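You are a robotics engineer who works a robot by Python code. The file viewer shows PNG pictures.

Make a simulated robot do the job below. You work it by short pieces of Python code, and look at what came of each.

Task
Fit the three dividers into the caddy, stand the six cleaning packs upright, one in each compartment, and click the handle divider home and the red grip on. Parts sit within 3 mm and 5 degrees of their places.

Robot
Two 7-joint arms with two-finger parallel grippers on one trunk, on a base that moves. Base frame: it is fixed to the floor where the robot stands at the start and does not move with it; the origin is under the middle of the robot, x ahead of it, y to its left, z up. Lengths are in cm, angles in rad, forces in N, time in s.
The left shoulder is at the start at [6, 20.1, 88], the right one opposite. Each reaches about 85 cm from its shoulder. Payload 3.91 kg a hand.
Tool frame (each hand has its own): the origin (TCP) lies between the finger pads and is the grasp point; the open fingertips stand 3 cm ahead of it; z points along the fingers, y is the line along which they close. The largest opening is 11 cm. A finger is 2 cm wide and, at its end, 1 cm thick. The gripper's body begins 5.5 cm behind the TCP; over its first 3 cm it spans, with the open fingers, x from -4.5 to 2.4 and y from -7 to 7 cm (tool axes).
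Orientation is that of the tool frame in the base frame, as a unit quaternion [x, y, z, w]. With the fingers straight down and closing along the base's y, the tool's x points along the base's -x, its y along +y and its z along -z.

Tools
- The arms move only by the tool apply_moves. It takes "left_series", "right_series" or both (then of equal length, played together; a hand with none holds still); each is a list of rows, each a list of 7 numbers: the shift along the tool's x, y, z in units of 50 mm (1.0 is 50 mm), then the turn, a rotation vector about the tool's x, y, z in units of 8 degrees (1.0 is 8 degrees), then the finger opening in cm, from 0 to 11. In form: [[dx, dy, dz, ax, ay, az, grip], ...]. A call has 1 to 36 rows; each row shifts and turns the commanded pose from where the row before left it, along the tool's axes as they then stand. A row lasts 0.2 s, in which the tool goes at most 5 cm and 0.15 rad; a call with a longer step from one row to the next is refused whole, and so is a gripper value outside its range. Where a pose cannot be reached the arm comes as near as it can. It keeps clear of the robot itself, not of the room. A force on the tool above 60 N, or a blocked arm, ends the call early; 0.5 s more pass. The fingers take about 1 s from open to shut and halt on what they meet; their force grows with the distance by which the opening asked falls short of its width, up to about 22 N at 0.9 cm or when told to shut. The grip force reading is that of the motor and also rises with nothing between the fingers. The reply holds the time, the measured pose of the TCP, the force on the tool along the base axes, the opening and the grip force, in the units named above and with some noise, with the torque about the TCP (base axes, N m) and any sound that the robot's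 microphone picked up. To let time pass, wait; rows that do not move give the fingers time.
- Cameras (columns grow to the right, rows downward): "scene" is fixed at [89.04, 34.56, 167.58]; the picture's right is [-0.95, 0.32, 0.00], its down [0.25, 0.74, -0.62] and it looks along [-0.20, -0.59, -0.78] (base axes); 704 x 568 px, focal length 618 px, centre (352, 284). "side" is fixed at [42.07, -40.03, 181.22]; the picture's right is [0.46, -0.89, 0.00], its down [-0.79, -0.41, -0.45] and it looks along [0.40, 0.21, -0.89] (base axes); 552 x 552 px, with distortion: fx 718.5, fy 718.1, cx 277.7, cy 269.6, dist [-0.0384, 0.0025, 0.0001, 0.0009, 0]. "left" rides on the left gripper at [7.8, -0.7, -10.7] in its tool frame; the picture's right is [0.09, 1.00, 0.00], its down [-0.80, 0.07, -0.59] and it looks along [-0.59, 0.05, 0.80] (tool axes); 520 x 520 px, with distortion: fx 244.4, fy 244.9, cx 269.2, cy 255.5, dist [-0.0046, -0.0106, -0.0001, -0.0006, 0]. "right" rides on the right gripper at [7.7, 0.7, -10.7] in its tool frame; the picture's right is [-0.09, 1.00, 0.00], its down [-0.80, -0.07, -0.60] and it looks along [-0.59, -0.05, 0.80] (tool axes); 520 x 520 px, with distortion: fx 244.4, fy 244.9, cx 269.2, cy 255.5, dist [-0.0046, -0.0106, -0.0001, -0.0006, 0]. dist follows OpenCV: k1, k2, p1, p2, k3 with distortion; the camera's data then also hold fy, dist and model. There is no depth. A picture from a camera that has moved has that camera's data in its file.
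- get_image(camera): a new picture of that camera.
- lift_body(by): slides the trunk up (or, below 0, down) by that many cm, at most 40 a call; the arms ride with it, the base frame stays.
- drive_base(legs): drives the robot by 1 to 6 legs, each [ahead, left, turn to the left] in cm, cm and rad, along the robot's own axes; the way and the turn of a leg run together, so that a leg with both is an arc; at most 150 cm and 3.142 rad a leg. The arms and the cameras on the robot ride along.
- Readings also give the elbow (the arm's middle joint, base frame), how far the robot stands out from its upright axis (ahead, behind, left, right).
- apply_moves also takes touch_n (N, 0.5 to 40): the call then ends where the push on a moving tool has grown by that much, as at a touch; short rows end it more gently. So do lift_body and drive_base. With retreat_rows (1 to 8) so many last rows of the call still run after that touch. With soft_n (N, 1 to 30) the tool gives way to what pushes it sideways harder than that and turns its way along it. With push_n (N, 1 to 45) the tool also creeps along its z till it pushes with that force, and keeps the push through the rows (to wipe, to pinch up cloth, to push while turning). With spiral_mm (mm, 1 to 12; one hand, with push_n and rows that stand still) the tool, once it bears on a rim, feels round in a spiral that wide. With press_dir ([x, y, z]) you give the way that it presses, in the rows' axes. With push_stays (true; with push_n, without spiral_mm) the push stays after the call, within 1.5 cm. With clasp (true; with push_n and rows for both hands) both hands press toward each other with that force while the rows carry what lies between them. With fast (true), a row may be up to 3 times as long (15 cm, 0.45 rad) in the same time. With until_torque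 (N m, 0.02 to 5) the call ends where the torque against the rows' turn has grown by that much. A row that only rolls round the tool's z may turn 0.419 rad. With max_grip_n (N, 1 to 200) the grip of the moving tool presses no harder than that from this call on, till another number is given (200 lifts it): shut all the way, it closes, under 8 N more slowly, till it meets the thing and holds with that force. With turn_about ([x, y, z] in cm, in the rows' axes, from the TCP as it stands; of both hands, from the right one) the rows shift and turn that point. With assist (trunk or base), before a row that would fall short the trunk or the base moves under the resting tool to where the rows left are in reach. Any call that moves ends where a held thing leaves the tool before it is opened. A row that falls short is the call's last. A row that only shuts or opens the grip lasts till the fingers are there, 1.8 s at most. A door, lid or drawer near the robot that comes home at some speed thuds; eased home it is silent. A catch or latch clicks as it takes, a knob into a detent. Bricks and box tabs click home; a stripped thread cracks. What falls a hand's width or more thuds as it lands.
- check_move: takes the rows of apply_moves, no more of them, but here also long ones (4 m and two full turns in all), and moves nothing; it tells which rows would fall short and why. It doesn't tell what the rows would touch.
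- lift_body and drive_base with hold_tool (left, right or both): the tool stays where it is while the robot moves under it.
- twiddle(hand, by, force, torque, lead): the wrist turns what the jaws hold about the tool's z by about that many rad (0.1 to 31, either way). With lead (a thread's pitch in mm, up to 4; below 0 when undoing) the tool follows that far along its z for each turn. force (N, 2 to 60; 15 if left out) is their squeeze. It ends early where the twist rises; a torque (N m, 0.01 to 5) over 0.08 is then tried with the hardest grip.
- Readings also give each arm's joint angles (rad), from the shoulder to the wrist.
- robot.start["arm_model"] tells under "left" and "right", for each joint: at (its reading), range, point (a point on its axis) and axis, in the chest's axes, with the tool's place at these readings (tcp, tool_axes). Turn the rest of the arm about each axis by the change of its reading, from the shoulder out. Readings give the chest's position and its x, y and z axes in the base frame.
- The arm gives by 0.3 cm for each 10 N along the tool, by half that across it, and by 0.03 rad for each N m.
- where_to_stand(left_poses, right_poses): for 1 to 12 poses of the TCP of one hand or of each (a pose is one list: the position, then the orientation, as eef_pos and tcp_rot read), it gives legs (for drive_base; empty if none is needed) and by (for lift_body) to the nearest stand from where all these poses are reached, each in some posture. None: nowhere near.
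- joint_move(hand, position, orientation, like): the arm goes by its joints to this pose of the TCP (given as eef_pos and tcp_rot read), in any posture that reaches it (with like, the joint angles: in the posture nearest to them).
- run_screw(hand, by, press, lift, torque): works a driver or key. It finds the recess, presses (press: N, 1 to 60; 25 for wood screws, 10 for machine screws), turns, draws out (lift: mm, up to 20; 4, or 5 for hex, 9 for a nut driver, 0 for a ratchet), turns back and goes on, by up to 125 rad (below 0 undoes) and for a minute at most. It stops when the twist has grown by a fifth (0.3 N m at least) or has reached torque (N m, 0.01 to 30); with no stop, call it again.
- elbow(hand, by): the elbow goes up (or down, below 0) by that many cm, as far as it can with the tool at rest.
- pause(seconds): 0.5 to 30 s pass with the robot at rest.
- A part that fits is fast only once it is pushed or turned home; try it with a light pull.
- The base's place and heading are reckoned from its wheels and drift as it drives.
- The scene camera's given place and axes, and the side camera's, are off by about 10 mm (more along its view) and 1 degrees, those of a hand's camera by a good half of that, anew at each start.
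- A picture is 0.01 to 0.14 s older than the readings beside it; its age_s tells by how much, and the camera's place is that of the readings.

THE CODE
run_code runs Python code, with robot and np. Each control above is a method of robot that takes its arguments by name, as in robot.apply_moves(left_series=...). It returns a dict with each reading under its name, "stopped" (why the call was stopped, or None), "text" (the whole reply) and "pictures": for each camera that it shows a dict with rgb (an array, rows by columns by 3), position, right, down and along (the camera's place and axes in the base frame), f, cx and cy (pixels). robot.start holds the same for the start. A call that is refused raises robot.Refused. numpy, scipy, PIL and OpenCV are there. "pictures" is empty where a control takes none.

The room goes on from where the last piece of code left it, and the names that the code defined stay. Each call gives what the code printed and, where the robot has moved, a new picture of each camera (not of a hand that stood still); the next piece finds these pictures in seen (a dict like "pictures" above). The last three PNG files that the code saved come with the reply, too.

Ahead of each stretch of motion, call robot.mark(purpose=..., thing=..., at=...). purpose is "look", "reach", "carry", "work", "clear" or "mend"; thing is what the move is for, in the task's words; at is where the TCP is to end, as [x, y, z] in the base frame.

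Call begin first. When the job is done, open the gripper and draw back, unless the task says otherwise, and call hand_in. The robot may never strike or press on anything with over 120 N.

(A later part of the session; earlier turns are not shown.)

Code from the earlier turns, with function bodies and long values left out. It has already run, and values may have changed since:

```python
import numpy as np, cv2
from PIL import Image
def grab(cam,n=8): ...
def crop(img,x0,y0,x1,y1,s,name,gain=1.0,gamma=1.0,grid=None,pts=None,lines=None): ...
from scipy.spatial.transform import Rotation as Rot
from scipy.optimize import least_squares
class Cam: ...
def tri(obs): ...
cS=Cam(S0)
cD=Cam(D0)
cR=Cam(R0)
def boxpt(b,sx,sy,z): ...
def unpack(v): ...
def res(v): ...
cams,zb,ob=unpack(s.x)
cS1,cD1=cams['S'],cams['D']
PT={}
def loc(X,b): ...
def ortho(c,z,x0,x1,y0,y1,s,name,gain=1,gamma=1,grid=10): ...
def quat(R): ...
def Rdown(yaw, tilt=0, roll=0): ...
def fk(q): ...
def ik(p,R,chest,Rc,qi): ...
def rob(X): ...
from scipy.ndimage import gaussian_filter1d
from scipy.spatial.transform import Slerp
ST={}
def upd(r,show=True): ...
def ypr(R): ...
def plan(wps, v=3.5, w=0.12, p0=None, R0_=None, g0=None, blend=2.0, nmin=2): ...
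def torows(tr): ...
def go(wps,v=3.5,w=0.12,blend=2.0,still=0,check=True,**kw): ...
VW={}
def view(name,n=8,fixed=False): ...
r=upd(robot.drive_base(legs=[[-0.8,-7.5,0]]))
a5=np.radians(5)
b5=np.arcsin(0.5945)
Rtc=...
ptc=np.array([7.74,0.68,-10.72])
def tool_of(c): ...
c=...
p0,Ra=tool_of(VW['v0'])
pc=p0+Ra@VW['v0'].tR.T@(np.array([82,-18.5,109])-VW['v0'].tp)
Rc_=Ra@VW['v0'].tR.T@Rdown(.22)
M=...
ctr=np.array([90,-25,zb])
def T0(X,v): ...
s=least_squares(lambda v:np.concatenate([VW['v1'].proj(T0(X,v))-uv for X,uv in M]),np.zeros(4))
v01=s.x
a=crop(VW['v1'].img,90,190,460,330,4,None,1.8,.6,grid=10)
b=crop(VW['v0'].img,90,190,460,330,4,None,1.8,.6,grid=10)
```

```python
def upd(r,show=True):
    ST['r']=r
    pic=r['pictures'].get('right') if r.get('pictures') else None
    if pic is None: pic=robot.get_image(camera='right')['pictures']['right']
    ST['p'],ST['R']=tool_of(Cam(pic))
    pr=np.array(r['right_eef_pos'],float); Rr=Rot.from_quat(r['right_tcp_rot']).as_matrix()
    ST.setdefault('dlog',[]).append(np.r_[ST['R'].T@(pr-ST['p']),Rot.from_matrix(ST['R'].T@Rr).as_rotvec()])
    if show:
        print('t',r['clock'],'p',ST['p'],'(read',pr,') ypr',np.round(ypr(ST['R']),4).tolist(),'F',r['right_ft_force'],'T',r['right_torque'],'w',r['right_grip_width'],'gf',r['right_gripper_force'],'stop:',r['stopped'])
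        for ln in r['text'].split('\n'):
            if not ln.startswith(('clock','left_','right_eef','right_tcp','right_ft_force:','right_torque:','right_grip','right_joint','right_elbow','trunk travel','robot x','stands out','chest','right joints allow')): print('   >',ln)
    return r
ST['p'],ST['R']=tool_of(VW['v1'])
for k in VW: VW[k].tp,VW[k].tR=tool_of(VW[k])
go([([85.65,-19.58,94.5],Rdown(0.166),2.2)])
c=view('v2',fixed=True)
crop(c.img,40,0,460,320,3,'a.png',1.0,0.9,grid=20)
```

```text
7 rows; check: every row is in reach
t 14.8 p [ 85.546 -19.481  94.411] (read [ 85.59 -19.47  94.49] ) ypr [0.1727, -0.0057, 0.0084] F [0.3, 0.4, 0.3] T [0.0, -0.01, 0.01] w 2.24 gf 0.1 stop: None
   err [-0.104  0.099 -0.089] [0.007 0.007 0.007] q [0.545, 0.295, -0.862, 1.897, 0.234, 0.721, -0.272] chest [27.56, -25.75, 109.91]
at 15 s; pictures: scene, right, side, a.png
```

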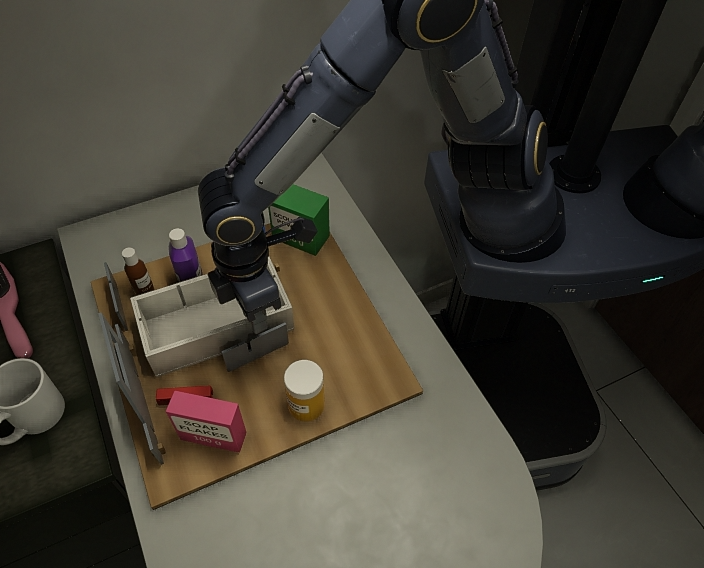

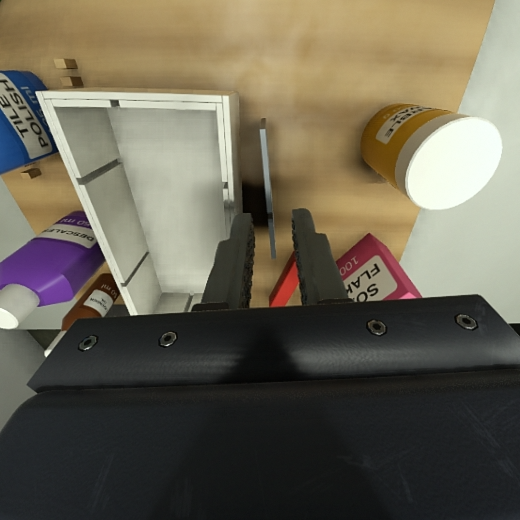

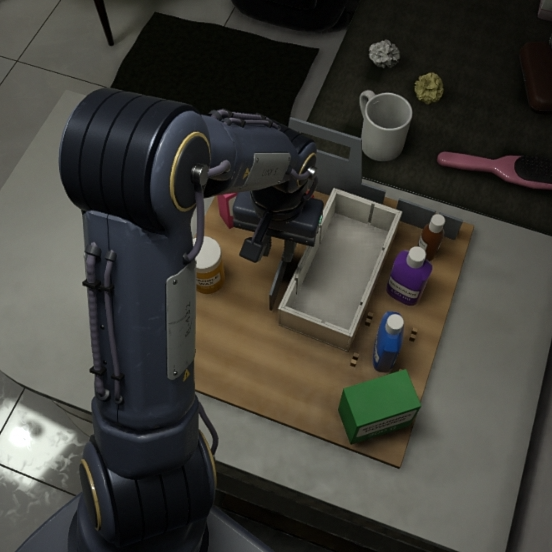

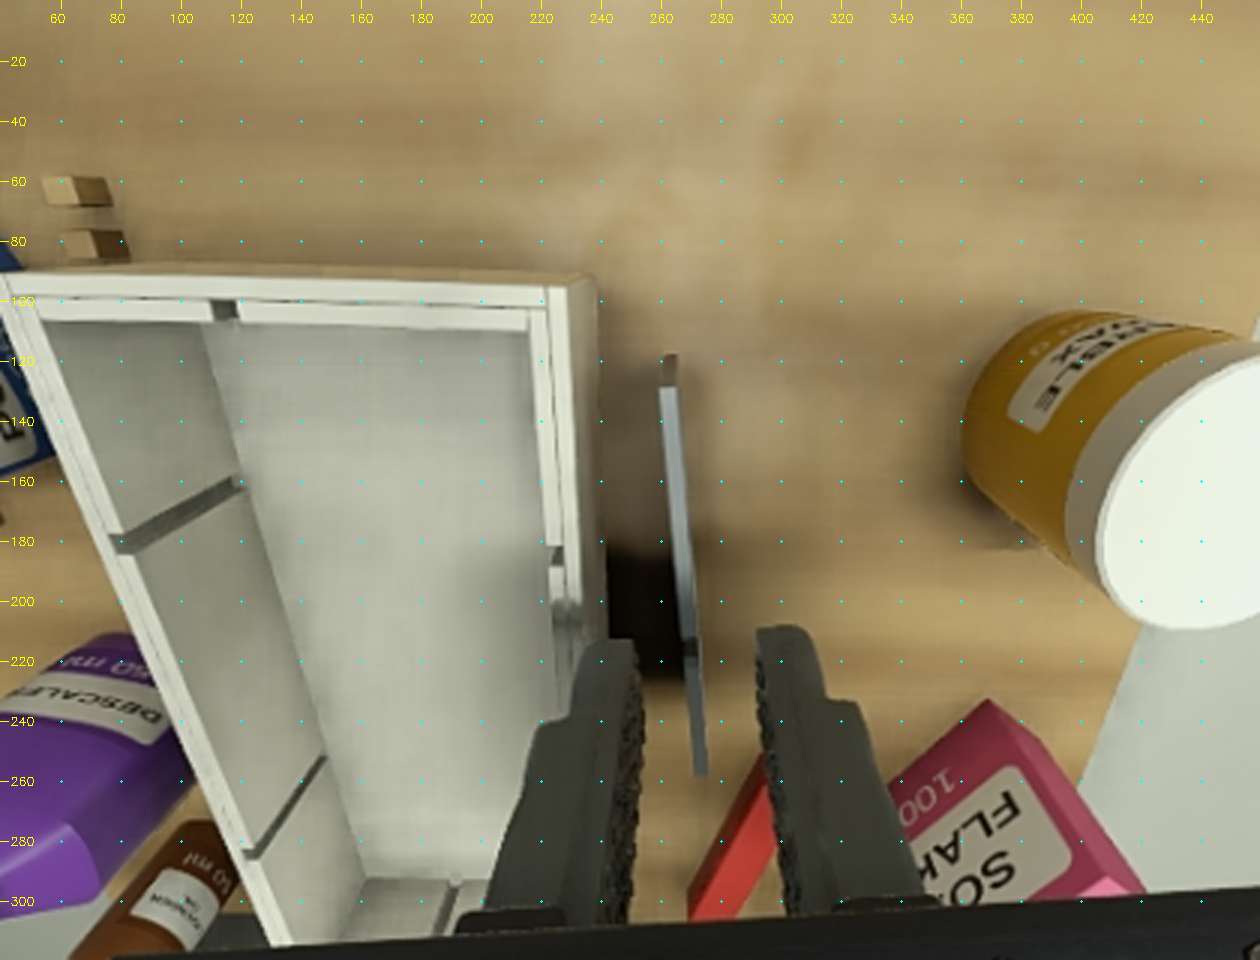

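```python
from scipy.ndimage import map_coordinates, gaussian_filter
def Rz(a): c,s=np.cos(a),np.sin(a); return np.array([[c,-s,0],[s,c,0],[0,0,1.]])
def rect(l,w,z,cx=0,cy=0):
    p=[(cx+l/2,cy+w/2,z),(cx-l/2,cy+w/2,z),(cx-l/2,cy-w/2,z),(cx+l/2,cy-w/2,z)]; return [(p[i],p[(i+1)%4]) for i in range(4)]
def verts(l,w,z0,z1): return [((a*l/2,b*w/2,z0),(a*l/2,b*w/2,z1)) for a in(-1,1) for b in(-1,1)]
def circ(r,z,n=24): 
    r=r/np.cos(np.pi/n); t=np.arange(n+1)*2*np.pi/n; return [((r*np.cos(t[i]),r*np.sin(t[i]),z),(r*np.cos(t[i+1]),r*np.sin(t[i+1]),z)) for i in range(n)]
def plate(pts,t):
    E=[]
    for i in range(len(pts)):
        (a,b),(c,d)=pts[i],pts[(i+1)%len(pts)]
        E+=[((a,s*t/2,b),(c,s*t/2,d)) for s in(-1,1)]+[((a,-t/2,b),(a,t/2,b))]
    return E
def shape(kind,d):
    # returns edges, occluder boxes (lo,hi) in local frame
    if kind=='board': return rect(d[0],d[1],0),[]
    if kind in('grn','pnk','red'):
        l,w,h=d; return rect(l,w,h)+verts(l,w,0,h)+(rect(l,w,0) if kind!='red' else rect(l,w,0)[::2]),[((-l/2,-w/2,0),(l/2,w/2,h))]
    if kind=='cad':
        L,W,H,Li,Wi,zf,g1,g2,gy,gw=d
        E=rect(L,W,H)+verts(L,W,0,H)+rect(Li,Wi,H)+rect(Li,Wi,zf)
        for g in(g1,g2):
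            for s in(-1,1):
                for e in(-1,1): E+=[((g+e*gw/2,s*Wi/2,1.2),(g+e*gw/2,s*Wi/2,H-.3)),((g+e*gw/2,s*Wi/2,H),(g+e*gw/2,s*(Wi/2+.3),H))]
        for s in(-1,1):
            for e in(-1,1): E+=[((s*Li/2,gy+e*gw/2,1.2),(s*Li/2,gy+e*gw/2,H-.3)),((s*Li/2,gy+e*gw/2,H),(s*(Li/2+.3),gy+e*gw/2,H))]
        return E,[((-L/2,Wi/2,0),(L/2,W/2,H)),((-L/2,-W/2,0),(L/2,-Wi/2,H)),((Li/2,-W/2,0),(L/2,W/2,H)),((-L/2,-W/2,0),(-Li/2,W/2,H)),((-L/2,-W/2,0),(L/2,W/2,zf))]
    if kind=='div':
        l,h,t,sx,sw=d
        E=plate([(-l/2,0),(l/2,0),(l/2,h),(-l/2,h)],t)+[((sx+e*sw/2,-t/2,h),(sx+e*sw/2,t/2,h)) for e in(-1,1)]
        return E,[((-l/2,-t/2,0),(l/2,t/2,h))]
    if kind=='han':
        l,h,t,lb,lt,H,hl,h0,h1=d
        E=plate([(-l/2,0),(l/2,0),(l/2,h),(lb/2,h),(lt/2,H),(-lt/2,H),(-lb/2,h),(-l/2,h)],t)+plate([(-hl/2,h0),(hl/2,h0),(hl/2,h1),(-hl/2,h1)],t)
        O=[((-l/2,-t/2,0),(l/2,t/2,h))]; zs=np.r_[np.linspace(h,h0,8),np.linspace(h0,h1,4)[1:],np.linspace(h1,H,3)[1:]]
        for a,b in zip(zs[:-1],zs[1:]):
            x=np.interp((a+b)/2,[h,H],[lb/2,lt/2])
            if h0<(a+b)/2<h1: O+=[((-x,-t/2,a-.02),(-hl/2,t/2,b+.02)),((hl/2,-t/2,a-.02),(x,t/2,b+.02))]
            else: O+=[((-x,-t/2,a-(.03 if abs(a-h1)>1e-6 else 0)),(x,t/2,b))]
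        return E,O
    if kind in('jar','blu','pur','brn'):
        r,h=d; a,b,hb={'jar':(2.75,2.75,h-.02),'blu':(3.2,1.7,h-2.2),'pur':(2.8,2.1,h-2.2),'brn':(1.7,1.7,h-2.2)}[kind]
        return circ(r,h),[((-a,-b,0),(a,b,hb)),((-r,-r,0),(r,r,h-.02))]
KIND={'div1':'div','div2':'div'}
def objpose(Pm,o,tool=None):
    v=Pm[o]
    if len(v)==3: return Rz(v[2]),np.array([v[0],v[1],Pm['zb'][0]])
    if len(v)==4: return Rz(v[2]),np.array([v[0],v[1],Pm['zb'][0]+v[3]])
    R=Rot.from_rotvec(v[3:6]).as_matrix()@np.diag([-1.,1,-1]); return tool[1]@R,tool[0]+tool[1]@v[:3]   # held: pose in the tool frame
def kind(o): o=o.split('@')[0]; return KIND.get(o,o)
def vtool(Pm,n):
    c=VW[n]; e=Pm.get('e_'+n,np.zeros(6)); return c.tp+e[:3],Rot.from_rotvec(e[3:]).as_matrix()@c.tR
def handcam(Pm,tp,tR):
    c=VW['v1'].copy(); he=Pm['he']; c.pos=tp+tR@(ptc+he[:3]); c.R=Rtc@Rot.from_rotvec(he[3:]).as_matrix().T@tR.T; return c
def getcam(Pm,vn):
    n,k=vn
    if k=='H': c=handcam(Pm,*vtool(Pm,n)); c.img=VW[n].img; return c
    c=(cS if k=='S' else cD).adj(Pm['c'+k])
    if n is not None: c.img=getattr(VW[n],k)
    return c
def wedges(Pm,o,tool=None):
    R,t=objpose(Pm,o,tool); return np.array(shape(kind(o),Pm['d_'+kind(o)])[0])@R.T+t
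def gripboxes(w,m=0.15):
    h=w/2
    return [((-1.1-m,h-m*.7,-5.5),(1.1+m,h+1.0+m,3.1+m)),((-1.1-m,-h-1.0-m,-5.5),(1.1+m,-h+m*.7,3.1+m)),((-1.2-m,h,-5.5),(1.2+m,h+1.6+m,.5)),((-1.2-m,-h-1.6-m,-5.5),(1.2+m,-h,.5)),((-2.6,-7.1,-10),(2.6,7.1,-5.3)),((-4.7,-2,-10),(0,2,-5.3)),((-4.2,-4.2,-26),(4.2,4.2,-10))]
def hit(c,X,R,t,lo,hi,eps=0.012):
    o=R.T@(c.pos-t); d=(X-t)@R-o; lo=np.array(lo)+eps; hi=np.array(hi)-eps
    with np.errstate(all='ignore'):
        t0=(lo-o)/d; t1=(hi-o)/d
    a=np.minimum(t0,t1).max(1); b=np.maximum(t0,t1).min(1)
    return (a<b)&(b>0)&(a<1)
def samples(Pm,vn,objs,occ=(),step=3.0):
    c=getcam(Pm,vn); tool=vtool(Pm,vn[0]) if vn[0] else None; out={}
    H_,W_=c.img.shape[:2]; OC=[]
    for o in list(objs)+list(occ):
        R,t=objpose(Pm,o,tool); OC+=[(o,R,t,lo,hi) for lo,hi in shape(kind(o),Pm['d_'+kind(o)])[1]]
    if tool: OC+=[('g',tool[1],tool[0],lo,hi) for lo,hi in gripboxes(VW[vn[0]].w)]
    for o in objs:
        E=wedges(Pm,o,tool); I=[];Tt=[]
        for i,(a,b) in enumerate(E):
            L=np.linalg.norm(b-a); dist=np.linalg.norm((a+b)/2-c.pos)
            za=(a-c.pos)@c.R[2]; zb_=(b-c.pos)@c.R[2]
            px=np.linalg.norm(c.proj(a)-c.proj(b)) if min(za,zb_)>.45*dist else L/dist*c.K[0,0]
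            if px<1.2: continue
            n=int(min(60,max(1,(px-4)//step)))
            ts=[.5] if n==1 else np.linspace(2.5/px,1-2.5/px,n)
            I+=[i]*n; Tt+=list(ts)
        if not I: continue
        I=np.array(I);Tt=np.array(Tt); X=E[I,0]+(E[I,1]-E[I,0])*Tt[:,None]
        Y=(X-c.pos)@c.R.T; uv=c.proj(X)
        ok=(Y[:,2]>1)&(np.hypot(Y[:,0],Y[:,1])<1.6*Y[:,2])&(uv[:,0]>6)&(uv[:,0]<W_-7)&(uv[:,1]>6)&(uv[:,1]<H_-7)
        for oo,R,t,lo,hi in OC: ok&=~hit(c,X,R,t,lo,hi,0.012 if oo in(o,'g') else -0.12)
        tg=c.proj(X+1e-3*(E[I,1]-E[I,0]))-uv; tg/=np.linalg.norm(tg,axis=1)[:,None]+1e-12
        if ok.any(): out[o]=(I[ok],Tt[ok],uv[ok],tg[ok])
    return c,out
def measure(Pm,vn,objs,occ=(),rng=2.5,thr=7,sep=2.2):
    c,S=samples(Pm,vn,objs,occ); img=c.img.astype(np.float32); out=[]
    for o,(I,Tt,uv,tg) in S.items():
        n=np.stack([-tg[:,1],tg[:,0]],1)
        # nearest parallel neighbour edge
        D=uv[None]-uv[:,None]; dn=np.einsum('ijk,ik->ij',D,n); dt=np.einsum('ijk,ik->ij',D,tg)
        m=(I[None]!=I[:,None])&(np.abs(dt)<2.5)&(np.abs(tg@tg.T)>.9)
        if kind(o) in('jar','blu','pur','brn'): m[:]=False
        near=np.where(m,np.abs(dn),99).min(1)
        ss=np.arange(-rng-1.5,rng+1.51,.25); Pp=uv[:,None]+ss[None,:,None]*n[:,None]
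        prof=0
        for k in(-.6,0,.6):
            Q=Pp+k*tg[:,None]; prof=prof+cv2.remap(img,Q[...,0].astype(np.float32),Q[...,1].astype(np.float32),cv2.INTER_CUBIC)/3
        g=np.linalg.norm(gaussian_filter1d(prof,1.6,axis=1,order=1,mode='nearest'),axis=2)*4
        keep=[];off=[]
        for j in range(len(I)):
            if near[j]<sep: continue
            r_=min(rng,near[j]*.5); gj=g[j]
            pk=[k for k in range(1,len(ss)-1) if gj[k]>=gj[k-1] and gj[k]>gj[k+1] and abs(ss[k])<=r_ and gj[k]>thr]
            if not pk: continue
            k=max(pk,key=lambda k:gj[k]*np.exp(-(ss[k]/rng)**2*.7))
            keep.append(j); off.append(ss[k]+.25*.5*(gj[k-1]-gj[k+1])/(gj[k-1]-2*gj[k]+gj[k+1]))
        if keep: out.append((vn,o,I[keep],Tt[keep],uv[keep]+np.array(off)[:,None]*n[keep],n[keep]))
    return out
def eres(Pm,MS,split=False):
    cc={};ee={};r=[]
    for vn,o,I,Tt,uv,n in MS:
        if vn not in cc: cc[vn]=getcam(Pm,vn)
        held=len(Pm[o])==6; k=(o,vn[0] if held else None)
        if k not in ee: ee[k]=wedges(Pm,o,vtool(Pm,vn[0]) if held else None)
        E=ee[k]; X=E[I,0]+(E[I,1]-E[I,0])*Tt[:,None]
        r.append(((cc[vn].proj(X)-uv)*n).sum(1))
    return r if split else np.concatenate(r)
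def solve(Pm,free,MS,prior={},extra=None,sig=0.5):
    idx=np.cumsum([0]+[len(Pm[k]) for k in free]); x0=np.concatenate([Pm[k] for k in free])
    def mk(x):
        Q=dict(Pm)
        for i,k in enumerate(free): Q[k]=x[idx[i]:idx[i+1]]
        return Q
    def f(x):
        Q=mk(x); e=eres(Q,MS) if MS else np.zeros(0); e=np.sign(e)*np.sqrt(np.log1p((e/.45)**2))*.45/sig
        r=[e,(x-x0)/3.0]+[(Q[k]-np.array(m))/np.array(s) for k,(m,s) in prior.items() if k in free]
        if extra: r.append(extra(Q))
        return np.concatenate(r)
    s=least_squares(f,x0,x_scale='jac',max_nfev=25)
    sd=np.sqrt(np.diag(np.linalg.pinv(s.jac.T@s.jac)))
    return mk(s.x),{k:sd[idx[i]:idx[i+1]] for i,k in enumerate(free)}
def overlay(Pm,vn,objs,box,s,name,occ=(),gain=1.0,gamma=0.9,grid=None):
    c,S=samples(Pm,vn,objs,occ,step=2.0); L=[]
    for o,(I,Tt,uv,tg) in S.items(): L+=[[a-.35*t,a+.35*t] for a,t in zip(uv,tg)]
    return crop(c.img,*box,s,name,gain,gamma,grid=grid,lines=L)
A=lambda *a:np.array(a,float)
def o0(b): X=T0(np.r_[b[:2],zb],v01); return A(X[0],X[1],b[2]+v01[3])
def mid(a,b): a=T0(PT[a],v01); b=T0(PT[b],v01); return A((a[0]+b[0])/2,(a[1]+b[1])/2,np.arctan2(a[1]-b[1],a[0]-b[0]))
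def camv(c0,c1):
    Rw=Rz(v01[3]); return np.r_[T0(c1.pos,v01)-c0.pos,Rot.from_matrix(Rw@c1.R.T@c0.R).as_rotvec()]
Pm={'zb':A(zb+v01[2]),'he':np.zeros(6),'cS':camv(cS,cS1),'cD':camv(cD,cD1),
'board':o0(ob['board']),'cad':o0(ob['cad']),'grn':o0(ob['grn']),'pnk':o0(ob['pnk']),'div1':mid('div1 far','div1 near'),'div2':mid('div2 y-','div2 y+'),'han':mid('hand end y-','hand end y+'),'red':o0(A(97.57,-13.13,-.24)),
'jar@0':o0(np.r_[PT['jar'][:2],0]),'blu':o0(np.r_[PT['blue cap'][:2],.25]),'pur':o0(np.r_[PT['purple cap'][:2],1.55]),'brn':o0(np.r_[PT['brown cap'][:2],0]),
'd_board':A(41.92,41.9),'d_cad':A(22.55,11.25,6.2,21.3,10.0,.4,-5.93,3.88,-1.05,.45),'d_grn':A(8.9,5.3,9.8),'d_pnk':A(8.9,3.1,9.3),'d_red':A(8,1.65,2.0),'d_div':A(10.55,5.6,.35,1.05,.6),
'd_han':A(21.8,5.6,.35,13.4,11.1,16.1,8,11.2,14.2),'d_jar':A(2.6,8.73),'d_blu':A(1.15,12.3),'d_pur':A(1.25,12.2),'d_brn':A(1.05,10.2),'fing':A(1.0,3.0,0)}
for n in VW: Pm['e_'+n]=np.zeros(6)
FP=[(11.03,-1,1,(177.3,218.8)),(11.03,-1,-1,(186.2,244.5)),(11.03,1,1,(367.8,203.2)),(11.03,1,-1,(363.5,231.5)),(9.13,-1,1,(193.2,217.6)),(9.13,-1,-1,(201,243.5)),(9.13,1,1,(351.7,204.5)),(9.13,1,-1,(348,232)),(2.24,-1,1,(250.5,212.7)),(2.24,1,1,(292,209))]
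def fres(Q):
    c=handcam(Q,np.zeros(3),np.eye(3)); a,z,dw=Q['fing']
    return np.concatenate([(c.proj([sx*a,sy*(w/2+dw),z])-uv)/.6 for w,sy,sx,uv in FP])
PRI={'he':(np.zeros(6),[.5]*3+[.01]*3),'fing':([1,3,0],[.1,.15,.1])}
for n in VW: PRI['e_'+n]=(np.zeros(6),[.02]*3+[.0007]*3)
ALL=['board','cad','grn','pnk','div1','div2','han','red','jar@0','blu','pur','brn']
VS={(None,'S'):ALL,(None,'D'):ALL,('v0','H'):ALL,('v1','H'):ALL,('v2','H'):[o for o in ALL if o!='jar@0']}
import time; t0=time.time()
for it,rng in enumerate([4,3,2,1.5]):
    MS=sum([measure(Pm,vn,objs,rng=rng) for vn,objs in VS.items()],[])
    free=['zb','he','cS','cD','fing']+ALL+['e_'+n for n in VW]+([k for k in Pm if k.startswith('d_')] if it>0 else [])
    Pm,sd=solve(Pm,free,MS,PRI,fres); e=eres(Pm,MS); print(it,len(e),np.median(np.abs(e)),time.time()-t0)
for k in free: print(k,Pm[k],sd[k])
print(fres(Pm)*.6)
overlay(Pm,('v2','H'),VS[('v2','H')],(20,60,420,320),3,'a.png'); overlay(Pm,('v1','H'),ALL,(40,60,360,320),4,'b.png'); overlay(Pm,(None,'D'),ALL,(200,105,480,455),4,'c.png',gain=1.3)
```

```text
0 3504 0.33607192871959496 5.209777116775513
1 3507 0.11572002261291713 13.896510601043701
2 3544 0.11257869167691104 20.230562686920166
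3 3527 0.10828675225595341 26.6809504032135
zb [81.156] [0.167]
he [-0.404 -0.293  0.441 -0.003  0.006 -0.004] [0.04  0.019 0.155 0.001 0.001 0.001]
cS [ 1.343 -3.41  -0.791  0.038  0.004 -0.031] [0.113 0.094 0.173 0.001 0.001 0.001]
cD [-0.783 -1.39   1.882  0.003 -0.001 -0.03 ] [0.094 0.121 0.178 0.001 0.001 0.001]
fing [0.941 2.946 0.134] [0.014 0.143 0.025]
board [ 86.69  -24.577   0.085] [0.047 0.026 0.001]
cad [ 90.912 -27.695   0.055] [0.051 0.027 0.002]
grn [ 72.358 -41.268  -0.815] [0.048 0.038 0.002]
pnk [95.698 -9.014 -0.564] [0.057 0.033 0.002]
div1 [ 86.164 -19.617   0.168] [0.05  0.022 0.002]
div2 [105.207 -36.648  -1.517] [0.07  0.054 0.004]
han [104.307 -18.122  -1.488] [0.064 0.046 0.002]
red [ 98.289 -16.262  -0.272] [0.064 0.035 0.004]
jar@0 [ 86.098 -13.783   0.02 ] [0.048 0.026 2.987]
blu [ 82.042 -38.872   0.611] [0.052 0.037 2.995]
pur [ 93.054 -37.816   1.951] [0.06  0.039 2.985]
brn [100.944 -38.452   0.39 ] [0.069 0.048 2.998]
e_v0 [ 0.012 -0.001 -0.007 -0.    -0.001  0.   ] [0.02  0.02  0.019 0.001 0.001 0.001]
e_v1 [-0.023  0.004  0.028  0.001  0.     0.001] [0.016 0.016 0.016 0.001 0.001 0.001]
e_v2 [ 0.011 -0.004 -0.021 -0.    -0.    -0.   ] [0.016 0.016 0.018 0.001 0.001 0.001]
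d_board [42.218 42.094] [0.055 0.055]
d_cad [22.693 11.451  6.378 21.127  9.867  0.597 -5.933  3.919 -1.111  0.508] [0.031 0.018 0.016 0.029 0.016 0.019 0.011 0.016 0.015 0.011]
d_grn [8.975 5.384 9.938] [0.02  0.017 0.022]
d_pnk [8.994 3.158 9.486] [0.021 0.013 0.022]
d_red [8.033 1.702 2.14 ] [0.056 0.02  0.029]
d_div [10.545  5.771  0.379  0.982  0.601] [0.038 0.032 0.011 0.029 0.046]
d_han [21.666  6.034  0.443 13.647 11.103 16.294  8.153 12.541 14.569] [0.072 0.035 0.018 0.082 0.107 0.045 0.183 0.169 0.044]
d_jar [2.699 8.995] [0.08  0.034]
d_blu [ 1.094 12.443] [0.047 0.036]
d_pur [ 1.197 12.446] [0.245 0.031]
d_brn [ 0.999 10.441] [0.067 0.039]
[ 0.429 -0.521  0.32  -0.196  0.151  0.404 -0.15   0.06  -0.011 -0.527 -0.069 -0.238 -0.232  0.359  0.055  0.658 -0.379 -0.045  0.385  0.393]
at 15 s; pictures: a.png, b.png, c.png
```

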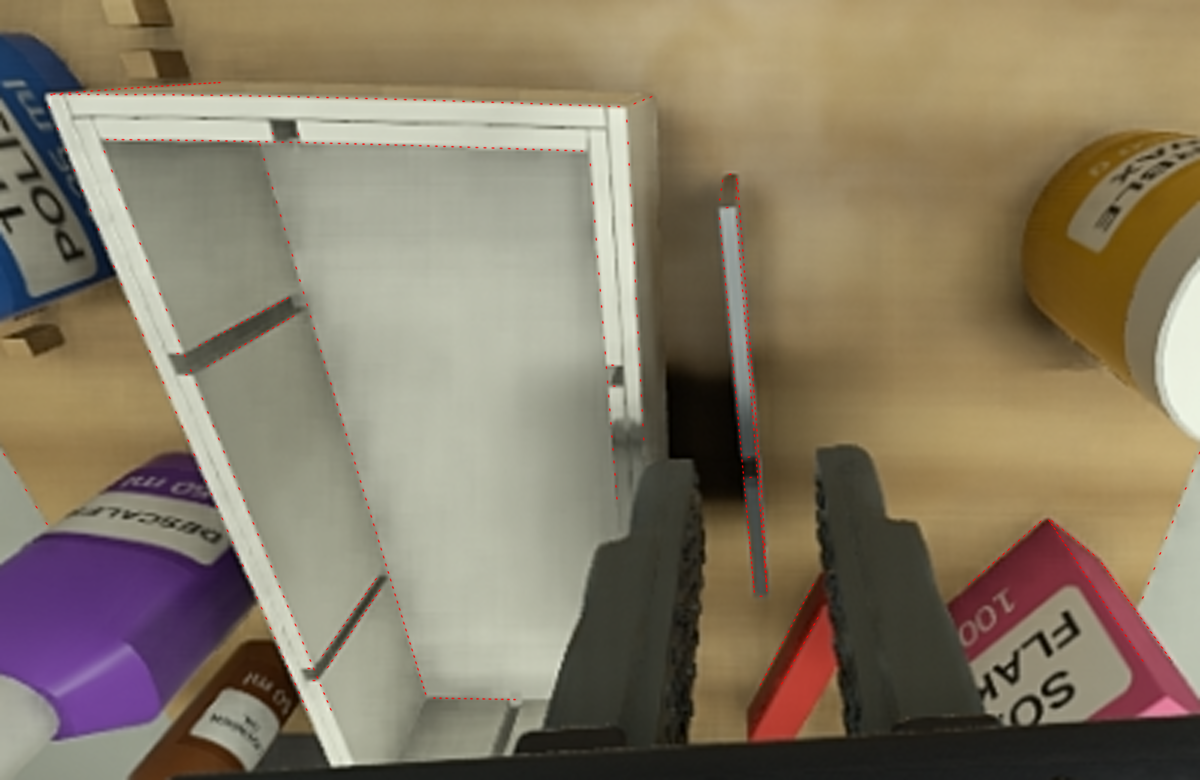

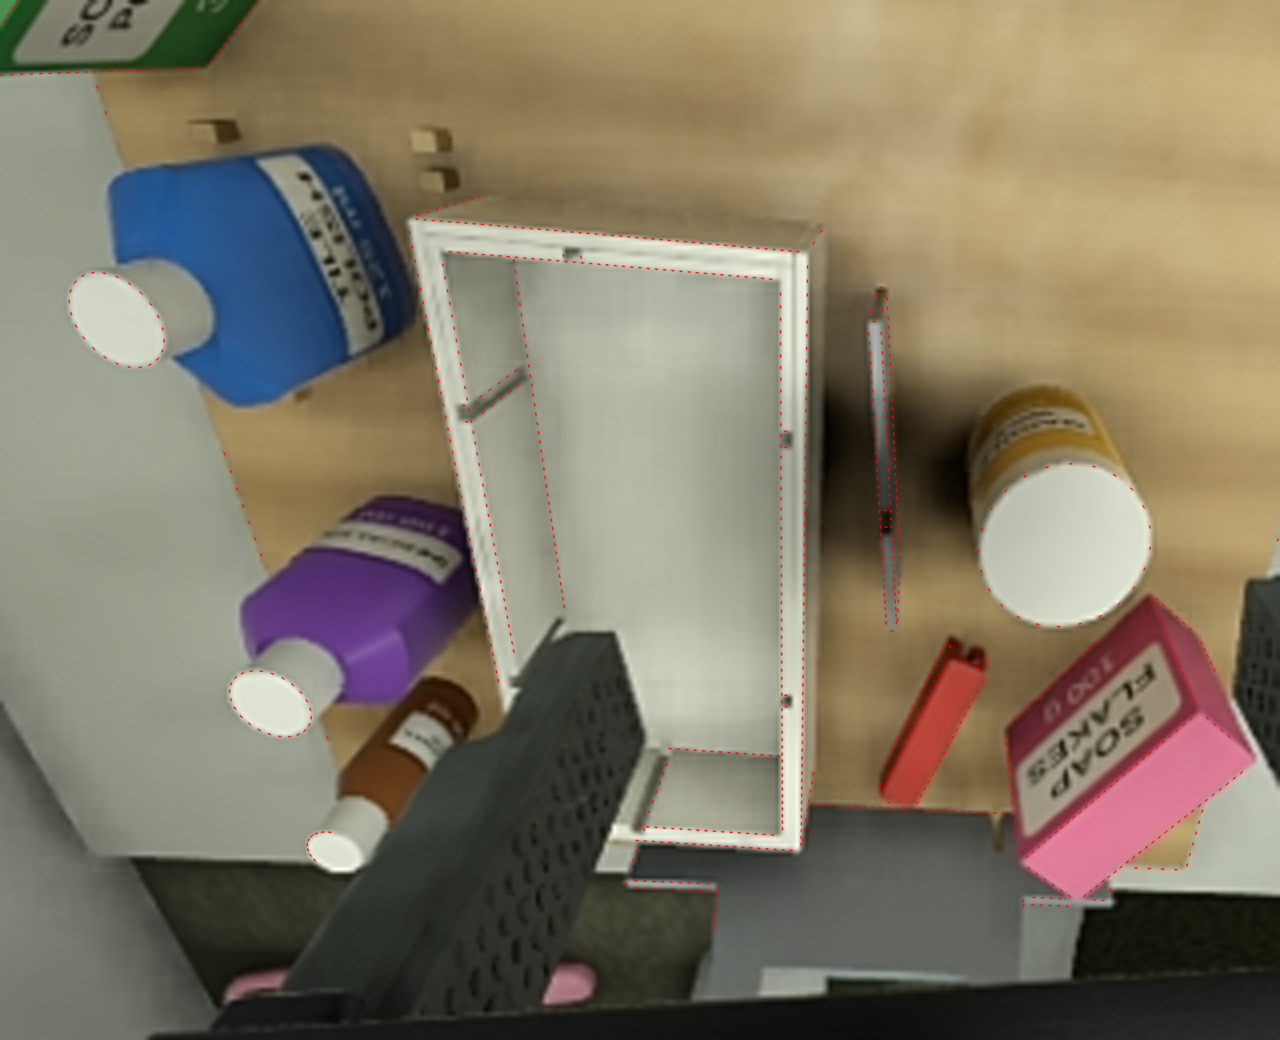

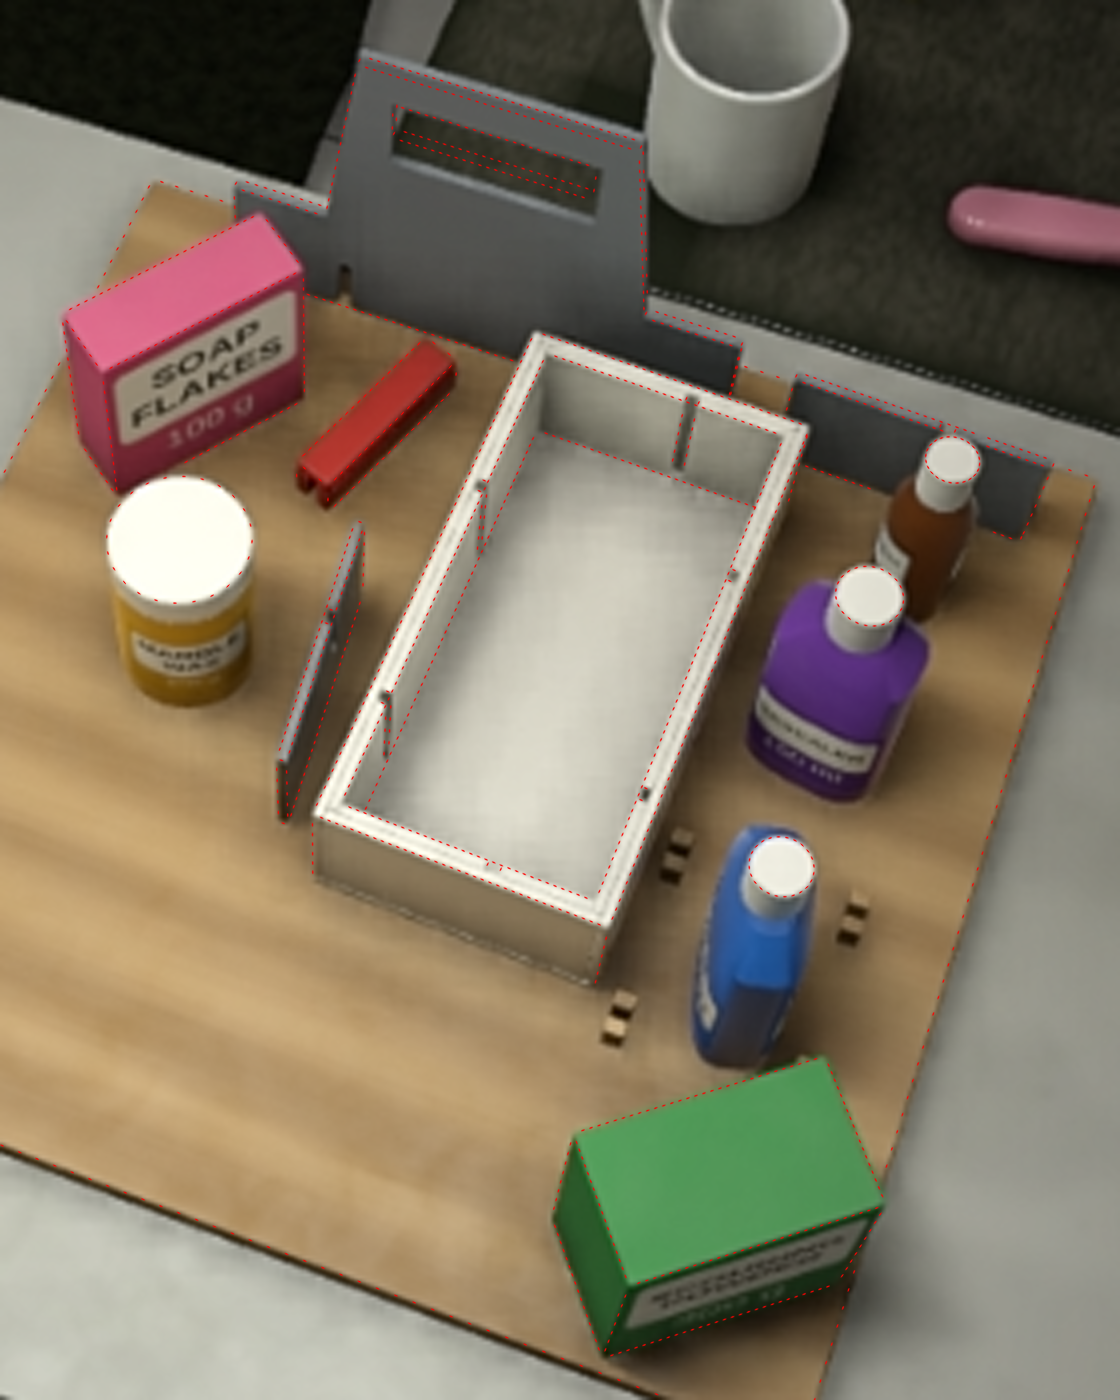

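```python
Pm['blu'][2]=.21; Pm['pur'][2]=1.51; Pm['d_han'][7]=10.3
c=handcam(Pm,np.zeros(3),np.eye(3))
for uv in [(292,209),(309,209.5),(315,233),(325,234),(348,298),(230,237),(218,242),(202,302)]:
    d=c.ray(uv); print(uv,c.pos+d*(0.94-c.pos[0])/d[0])
p1,Rb=tool_of(VW['v1'])
ST['cp']=pc+Rc_@Rb.T@(A(85.65,-19.58,94.5)-p1); ST['cR']=Rc_@Rb.T@Rdown(.166); print('cmd',ST['cp'],ypr(ST['cR']))
def go(wps,v=3.5,w=0.12,blend=2.0,still=0,check=True,nmin=2,**kw):
    tr=plan(wps,v,w,p0=ST['cp'],R0_=ST['cR'],blend=blend,nmin=nmin); rows=torows(tr)+[[0,0,0,0,0,0,float(wps[-1][2])]]*still
    assert len(rows)<=36,len(rows)
    if check:
        t=robot.check_move(right_series=rows); ST['chk']=t
        if check=='only': print(len(rows),t['text']); return tr
        assert 'every row is in reach' in t['text'],t['text']
    ST['g']=wps[-1][2]
    r=upd(robot.apply_moves(right_series=rows,**kw))
    print('   rows',len(rows),'err',ST['p']-np.array(wps[-1][0]),Rot.from_matrix(ST['R']@wps[-1][1].T).as_rotvec(),'q',r['right_joint angles'],'chest z',r['chest position'][2])
    if r['stopped']: ST['cp'],ST['cR']=ST['p'].copy(),ST['R'].copy()
    else: ST['cp'],ST['cR']=np.array(wps[-1][0],float),wps[-1][1]
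    return r
def grip(g,n=1,**kw):
    ST['g']=g; return upd(robot.apply_moves(right_series=[[0,0,0,0,0,0,float(g)]]*n,**kw))
def addview(n,fixed=True):
    c=view(n,fixed=fixed); Pm['e_'+n]=np.zeros(6); PRI['e_'+n]=(np.zeros(6),[.02]*3+[.0007]*3); return c
d1=Pm['div1']; gp=np.r_[d1[:2]-0.15*A(np.cos(d1[2]),np.sin(d1[2])),88.1]
robot.mark(purpose='reach',thing='first cross divider',at=list(gp))
go([(gp+A(0,0,3.2),Rdown(d1[2]),1.3),(gp,Rdown(d1[2]),1.3)],v=1.2,blend=.5)
c=addview('v3')
OB3=[o for o in ALL if o!='jar@0']
overlay(Pm,('v3','H'),OB3,(140,60,400,320),4,'a.png')
```

```text
(292, 209) [0.94  1.236 3.005]
(309, 209.5) [0.94  2.206 2.767]
(315, 233) [0.94  2.15  0.129]
(325, 234) [ 0.94   2.612 -0.031]
(348, 298) [ 0.94   2.614 -4.307]
(230, 237) [ 0.94  -2.127  0.337]
(218, 242) [ 0.94  -2.68  -0.057]
(202, 302) [ 0.94  -2.592 -4.075]
cmd [ 85.587 -19.416  94.385] [ 0.169 -0.004  0.007]
t 16.9 p [ 85.973 -19.689  88.091] (read [ 86.09 -19.6   88.19] ) ypr [0.1649, -0.005, 0.0001] F [-0.2, 0.3, 0.2] T [-0.01, -0.02, -0.02] w 1.24 gf 0.1 stop: None
   rows 8 err [-0.043 -0.047 -0.009] [-0.001  0.005 -0.003] q [0.721, 0.461, -0.721, 1.894, 0.408, 0.578, -0.412] chest z 109.91
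at 17 s; pictures: scene, right, side, a.png
```

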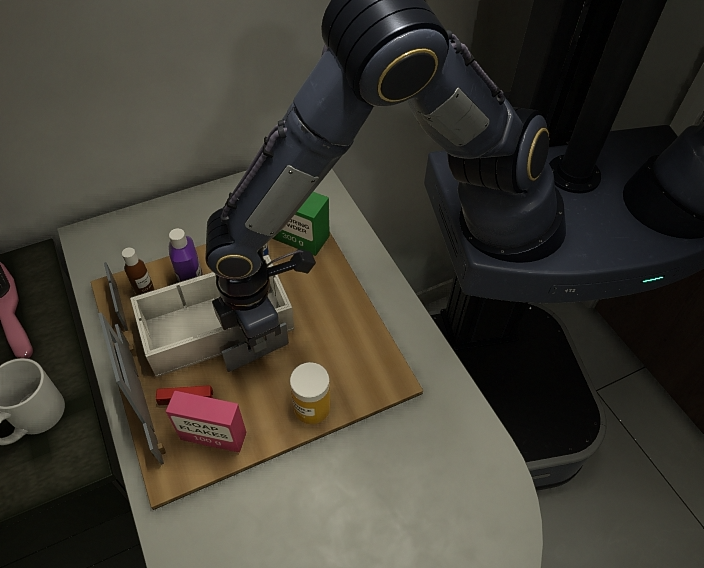

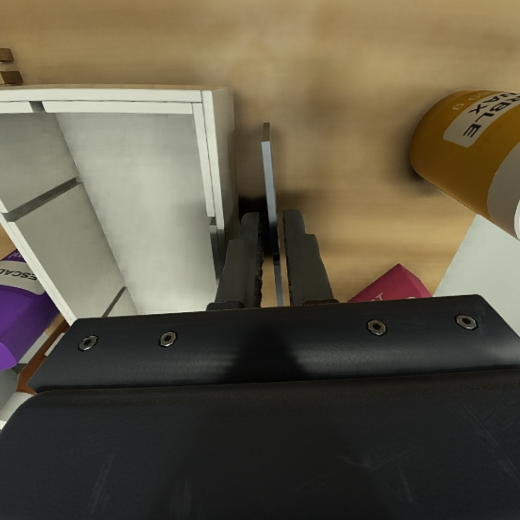

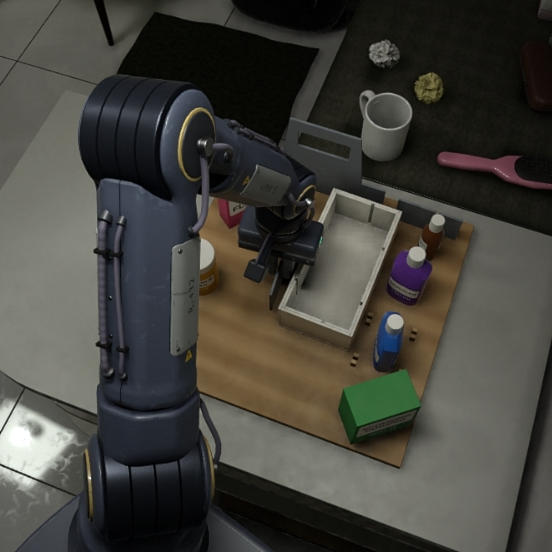

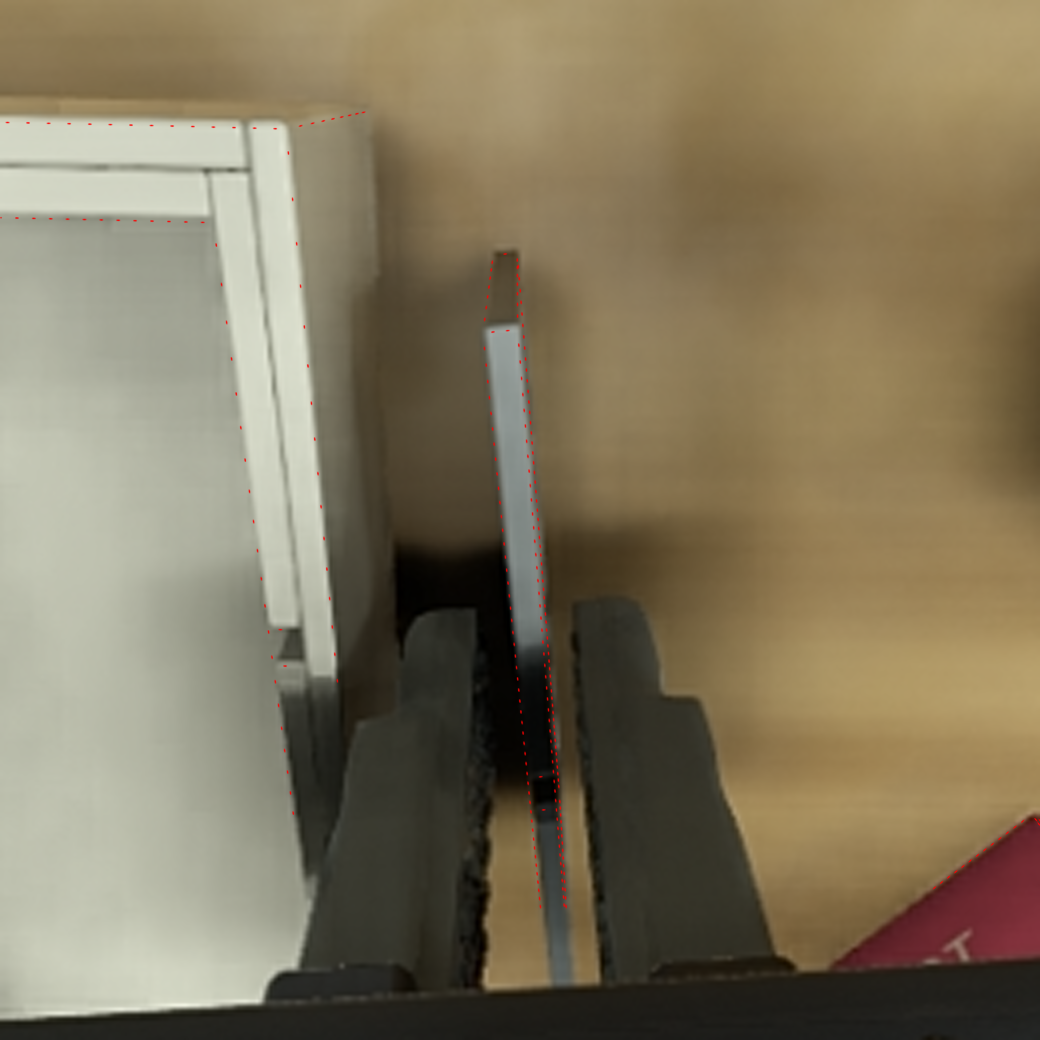

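```python
grip(0)
def cadpt(x,y,z=0): return np.r_[Pm['cad'][:2],Pm['zb'][0]]+Rz(Pm['cad'][2])@A(x,y,z)
def hold(o,tag):
    R,t=objpose(Pm,o); Pm[o+'@'+tag]=np.r_[ST['R'].T@(t-ST['p']),Rot.from_matrix(ST['R'].T@R@np.diag([-1.,1,-1])).as_rotvec()]; return Pm[o+'@'+tag]
def tool_for(h,t,R):
    v=Pm[h]; Rt=R@(Rot.from_rotvec(v[3:]).as_matrix()@np.diag([-1.,1,-1])).T; return t-Rt@v[:3],Rt
h=hold('div1','h'); print(h); h[1]=0; h[3]=0; h[5]=0
addview('v4')
dc=Pm['d_cad']
tp,tR=tool_for('div1@h',cadpt(dc[6],0,dc[2]+.9),Rz(Pm['cad'][2]-np.pi/2)); print(tp,ypr(tR))
robot.mark(purpose='carry',thing='first cross divider',at=list(tp-A(0,0,6.7)))
go([(ST['cp']+A(0,0,8.6),ST['cR'],0),(tp+A(0,0,1.8),tR,0),(tp,tR,0)],v=2.2,blend=1.2)
c=addview('v5')
OB5=[o for o in ALL if o not in('jar@0','div1')]+['div1@h']
overlay(Pm,('v5','H'),OB5,(100,60,500,320),3,'a.png')
overlay(Pm,('v5','S'),OB5,(180,210,320,340),7,'b.png',gain=1.3)
```

```text
t 17.7 p [ 85.987 -19.528  88.139] (read [ 86.08 -19.56  88.2 ] ) ypr [0.1638, 0.002, -0.005] F [0.4, 1.0, -0.3] T [0.0, 0.0, -0.03] w 0.31 gf 22.0 stop: None
   > right_mean force: [0.21, -0.11, 0.14]
[-0.147 -0.081  6.984 -0.005  0.002 -0.004]
[ 84.979 -27.861  95.417] [-1.516  0.002  0.   ]
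t 22.4 p [ 84.905 -27.818  95.521] (read [ 85.02 -27.91  95.64] ) ypr [-1.5165, 0.0006, 0.006] F [-0.5, 0.1, -0.3] T [0.01, -0.01, -0.03] w 0.31 gf 21.6 stop: None
   rows 21 err [-0.074  0.042  0.103] [ 0.002 -0.006 -0.001] q [0.48, 0.368, -1.265, 1.918, 0.546, 0.805, 0.929] chest z 109.9
at 22 s; pictures: scene, right, side, a.png, b.png
```

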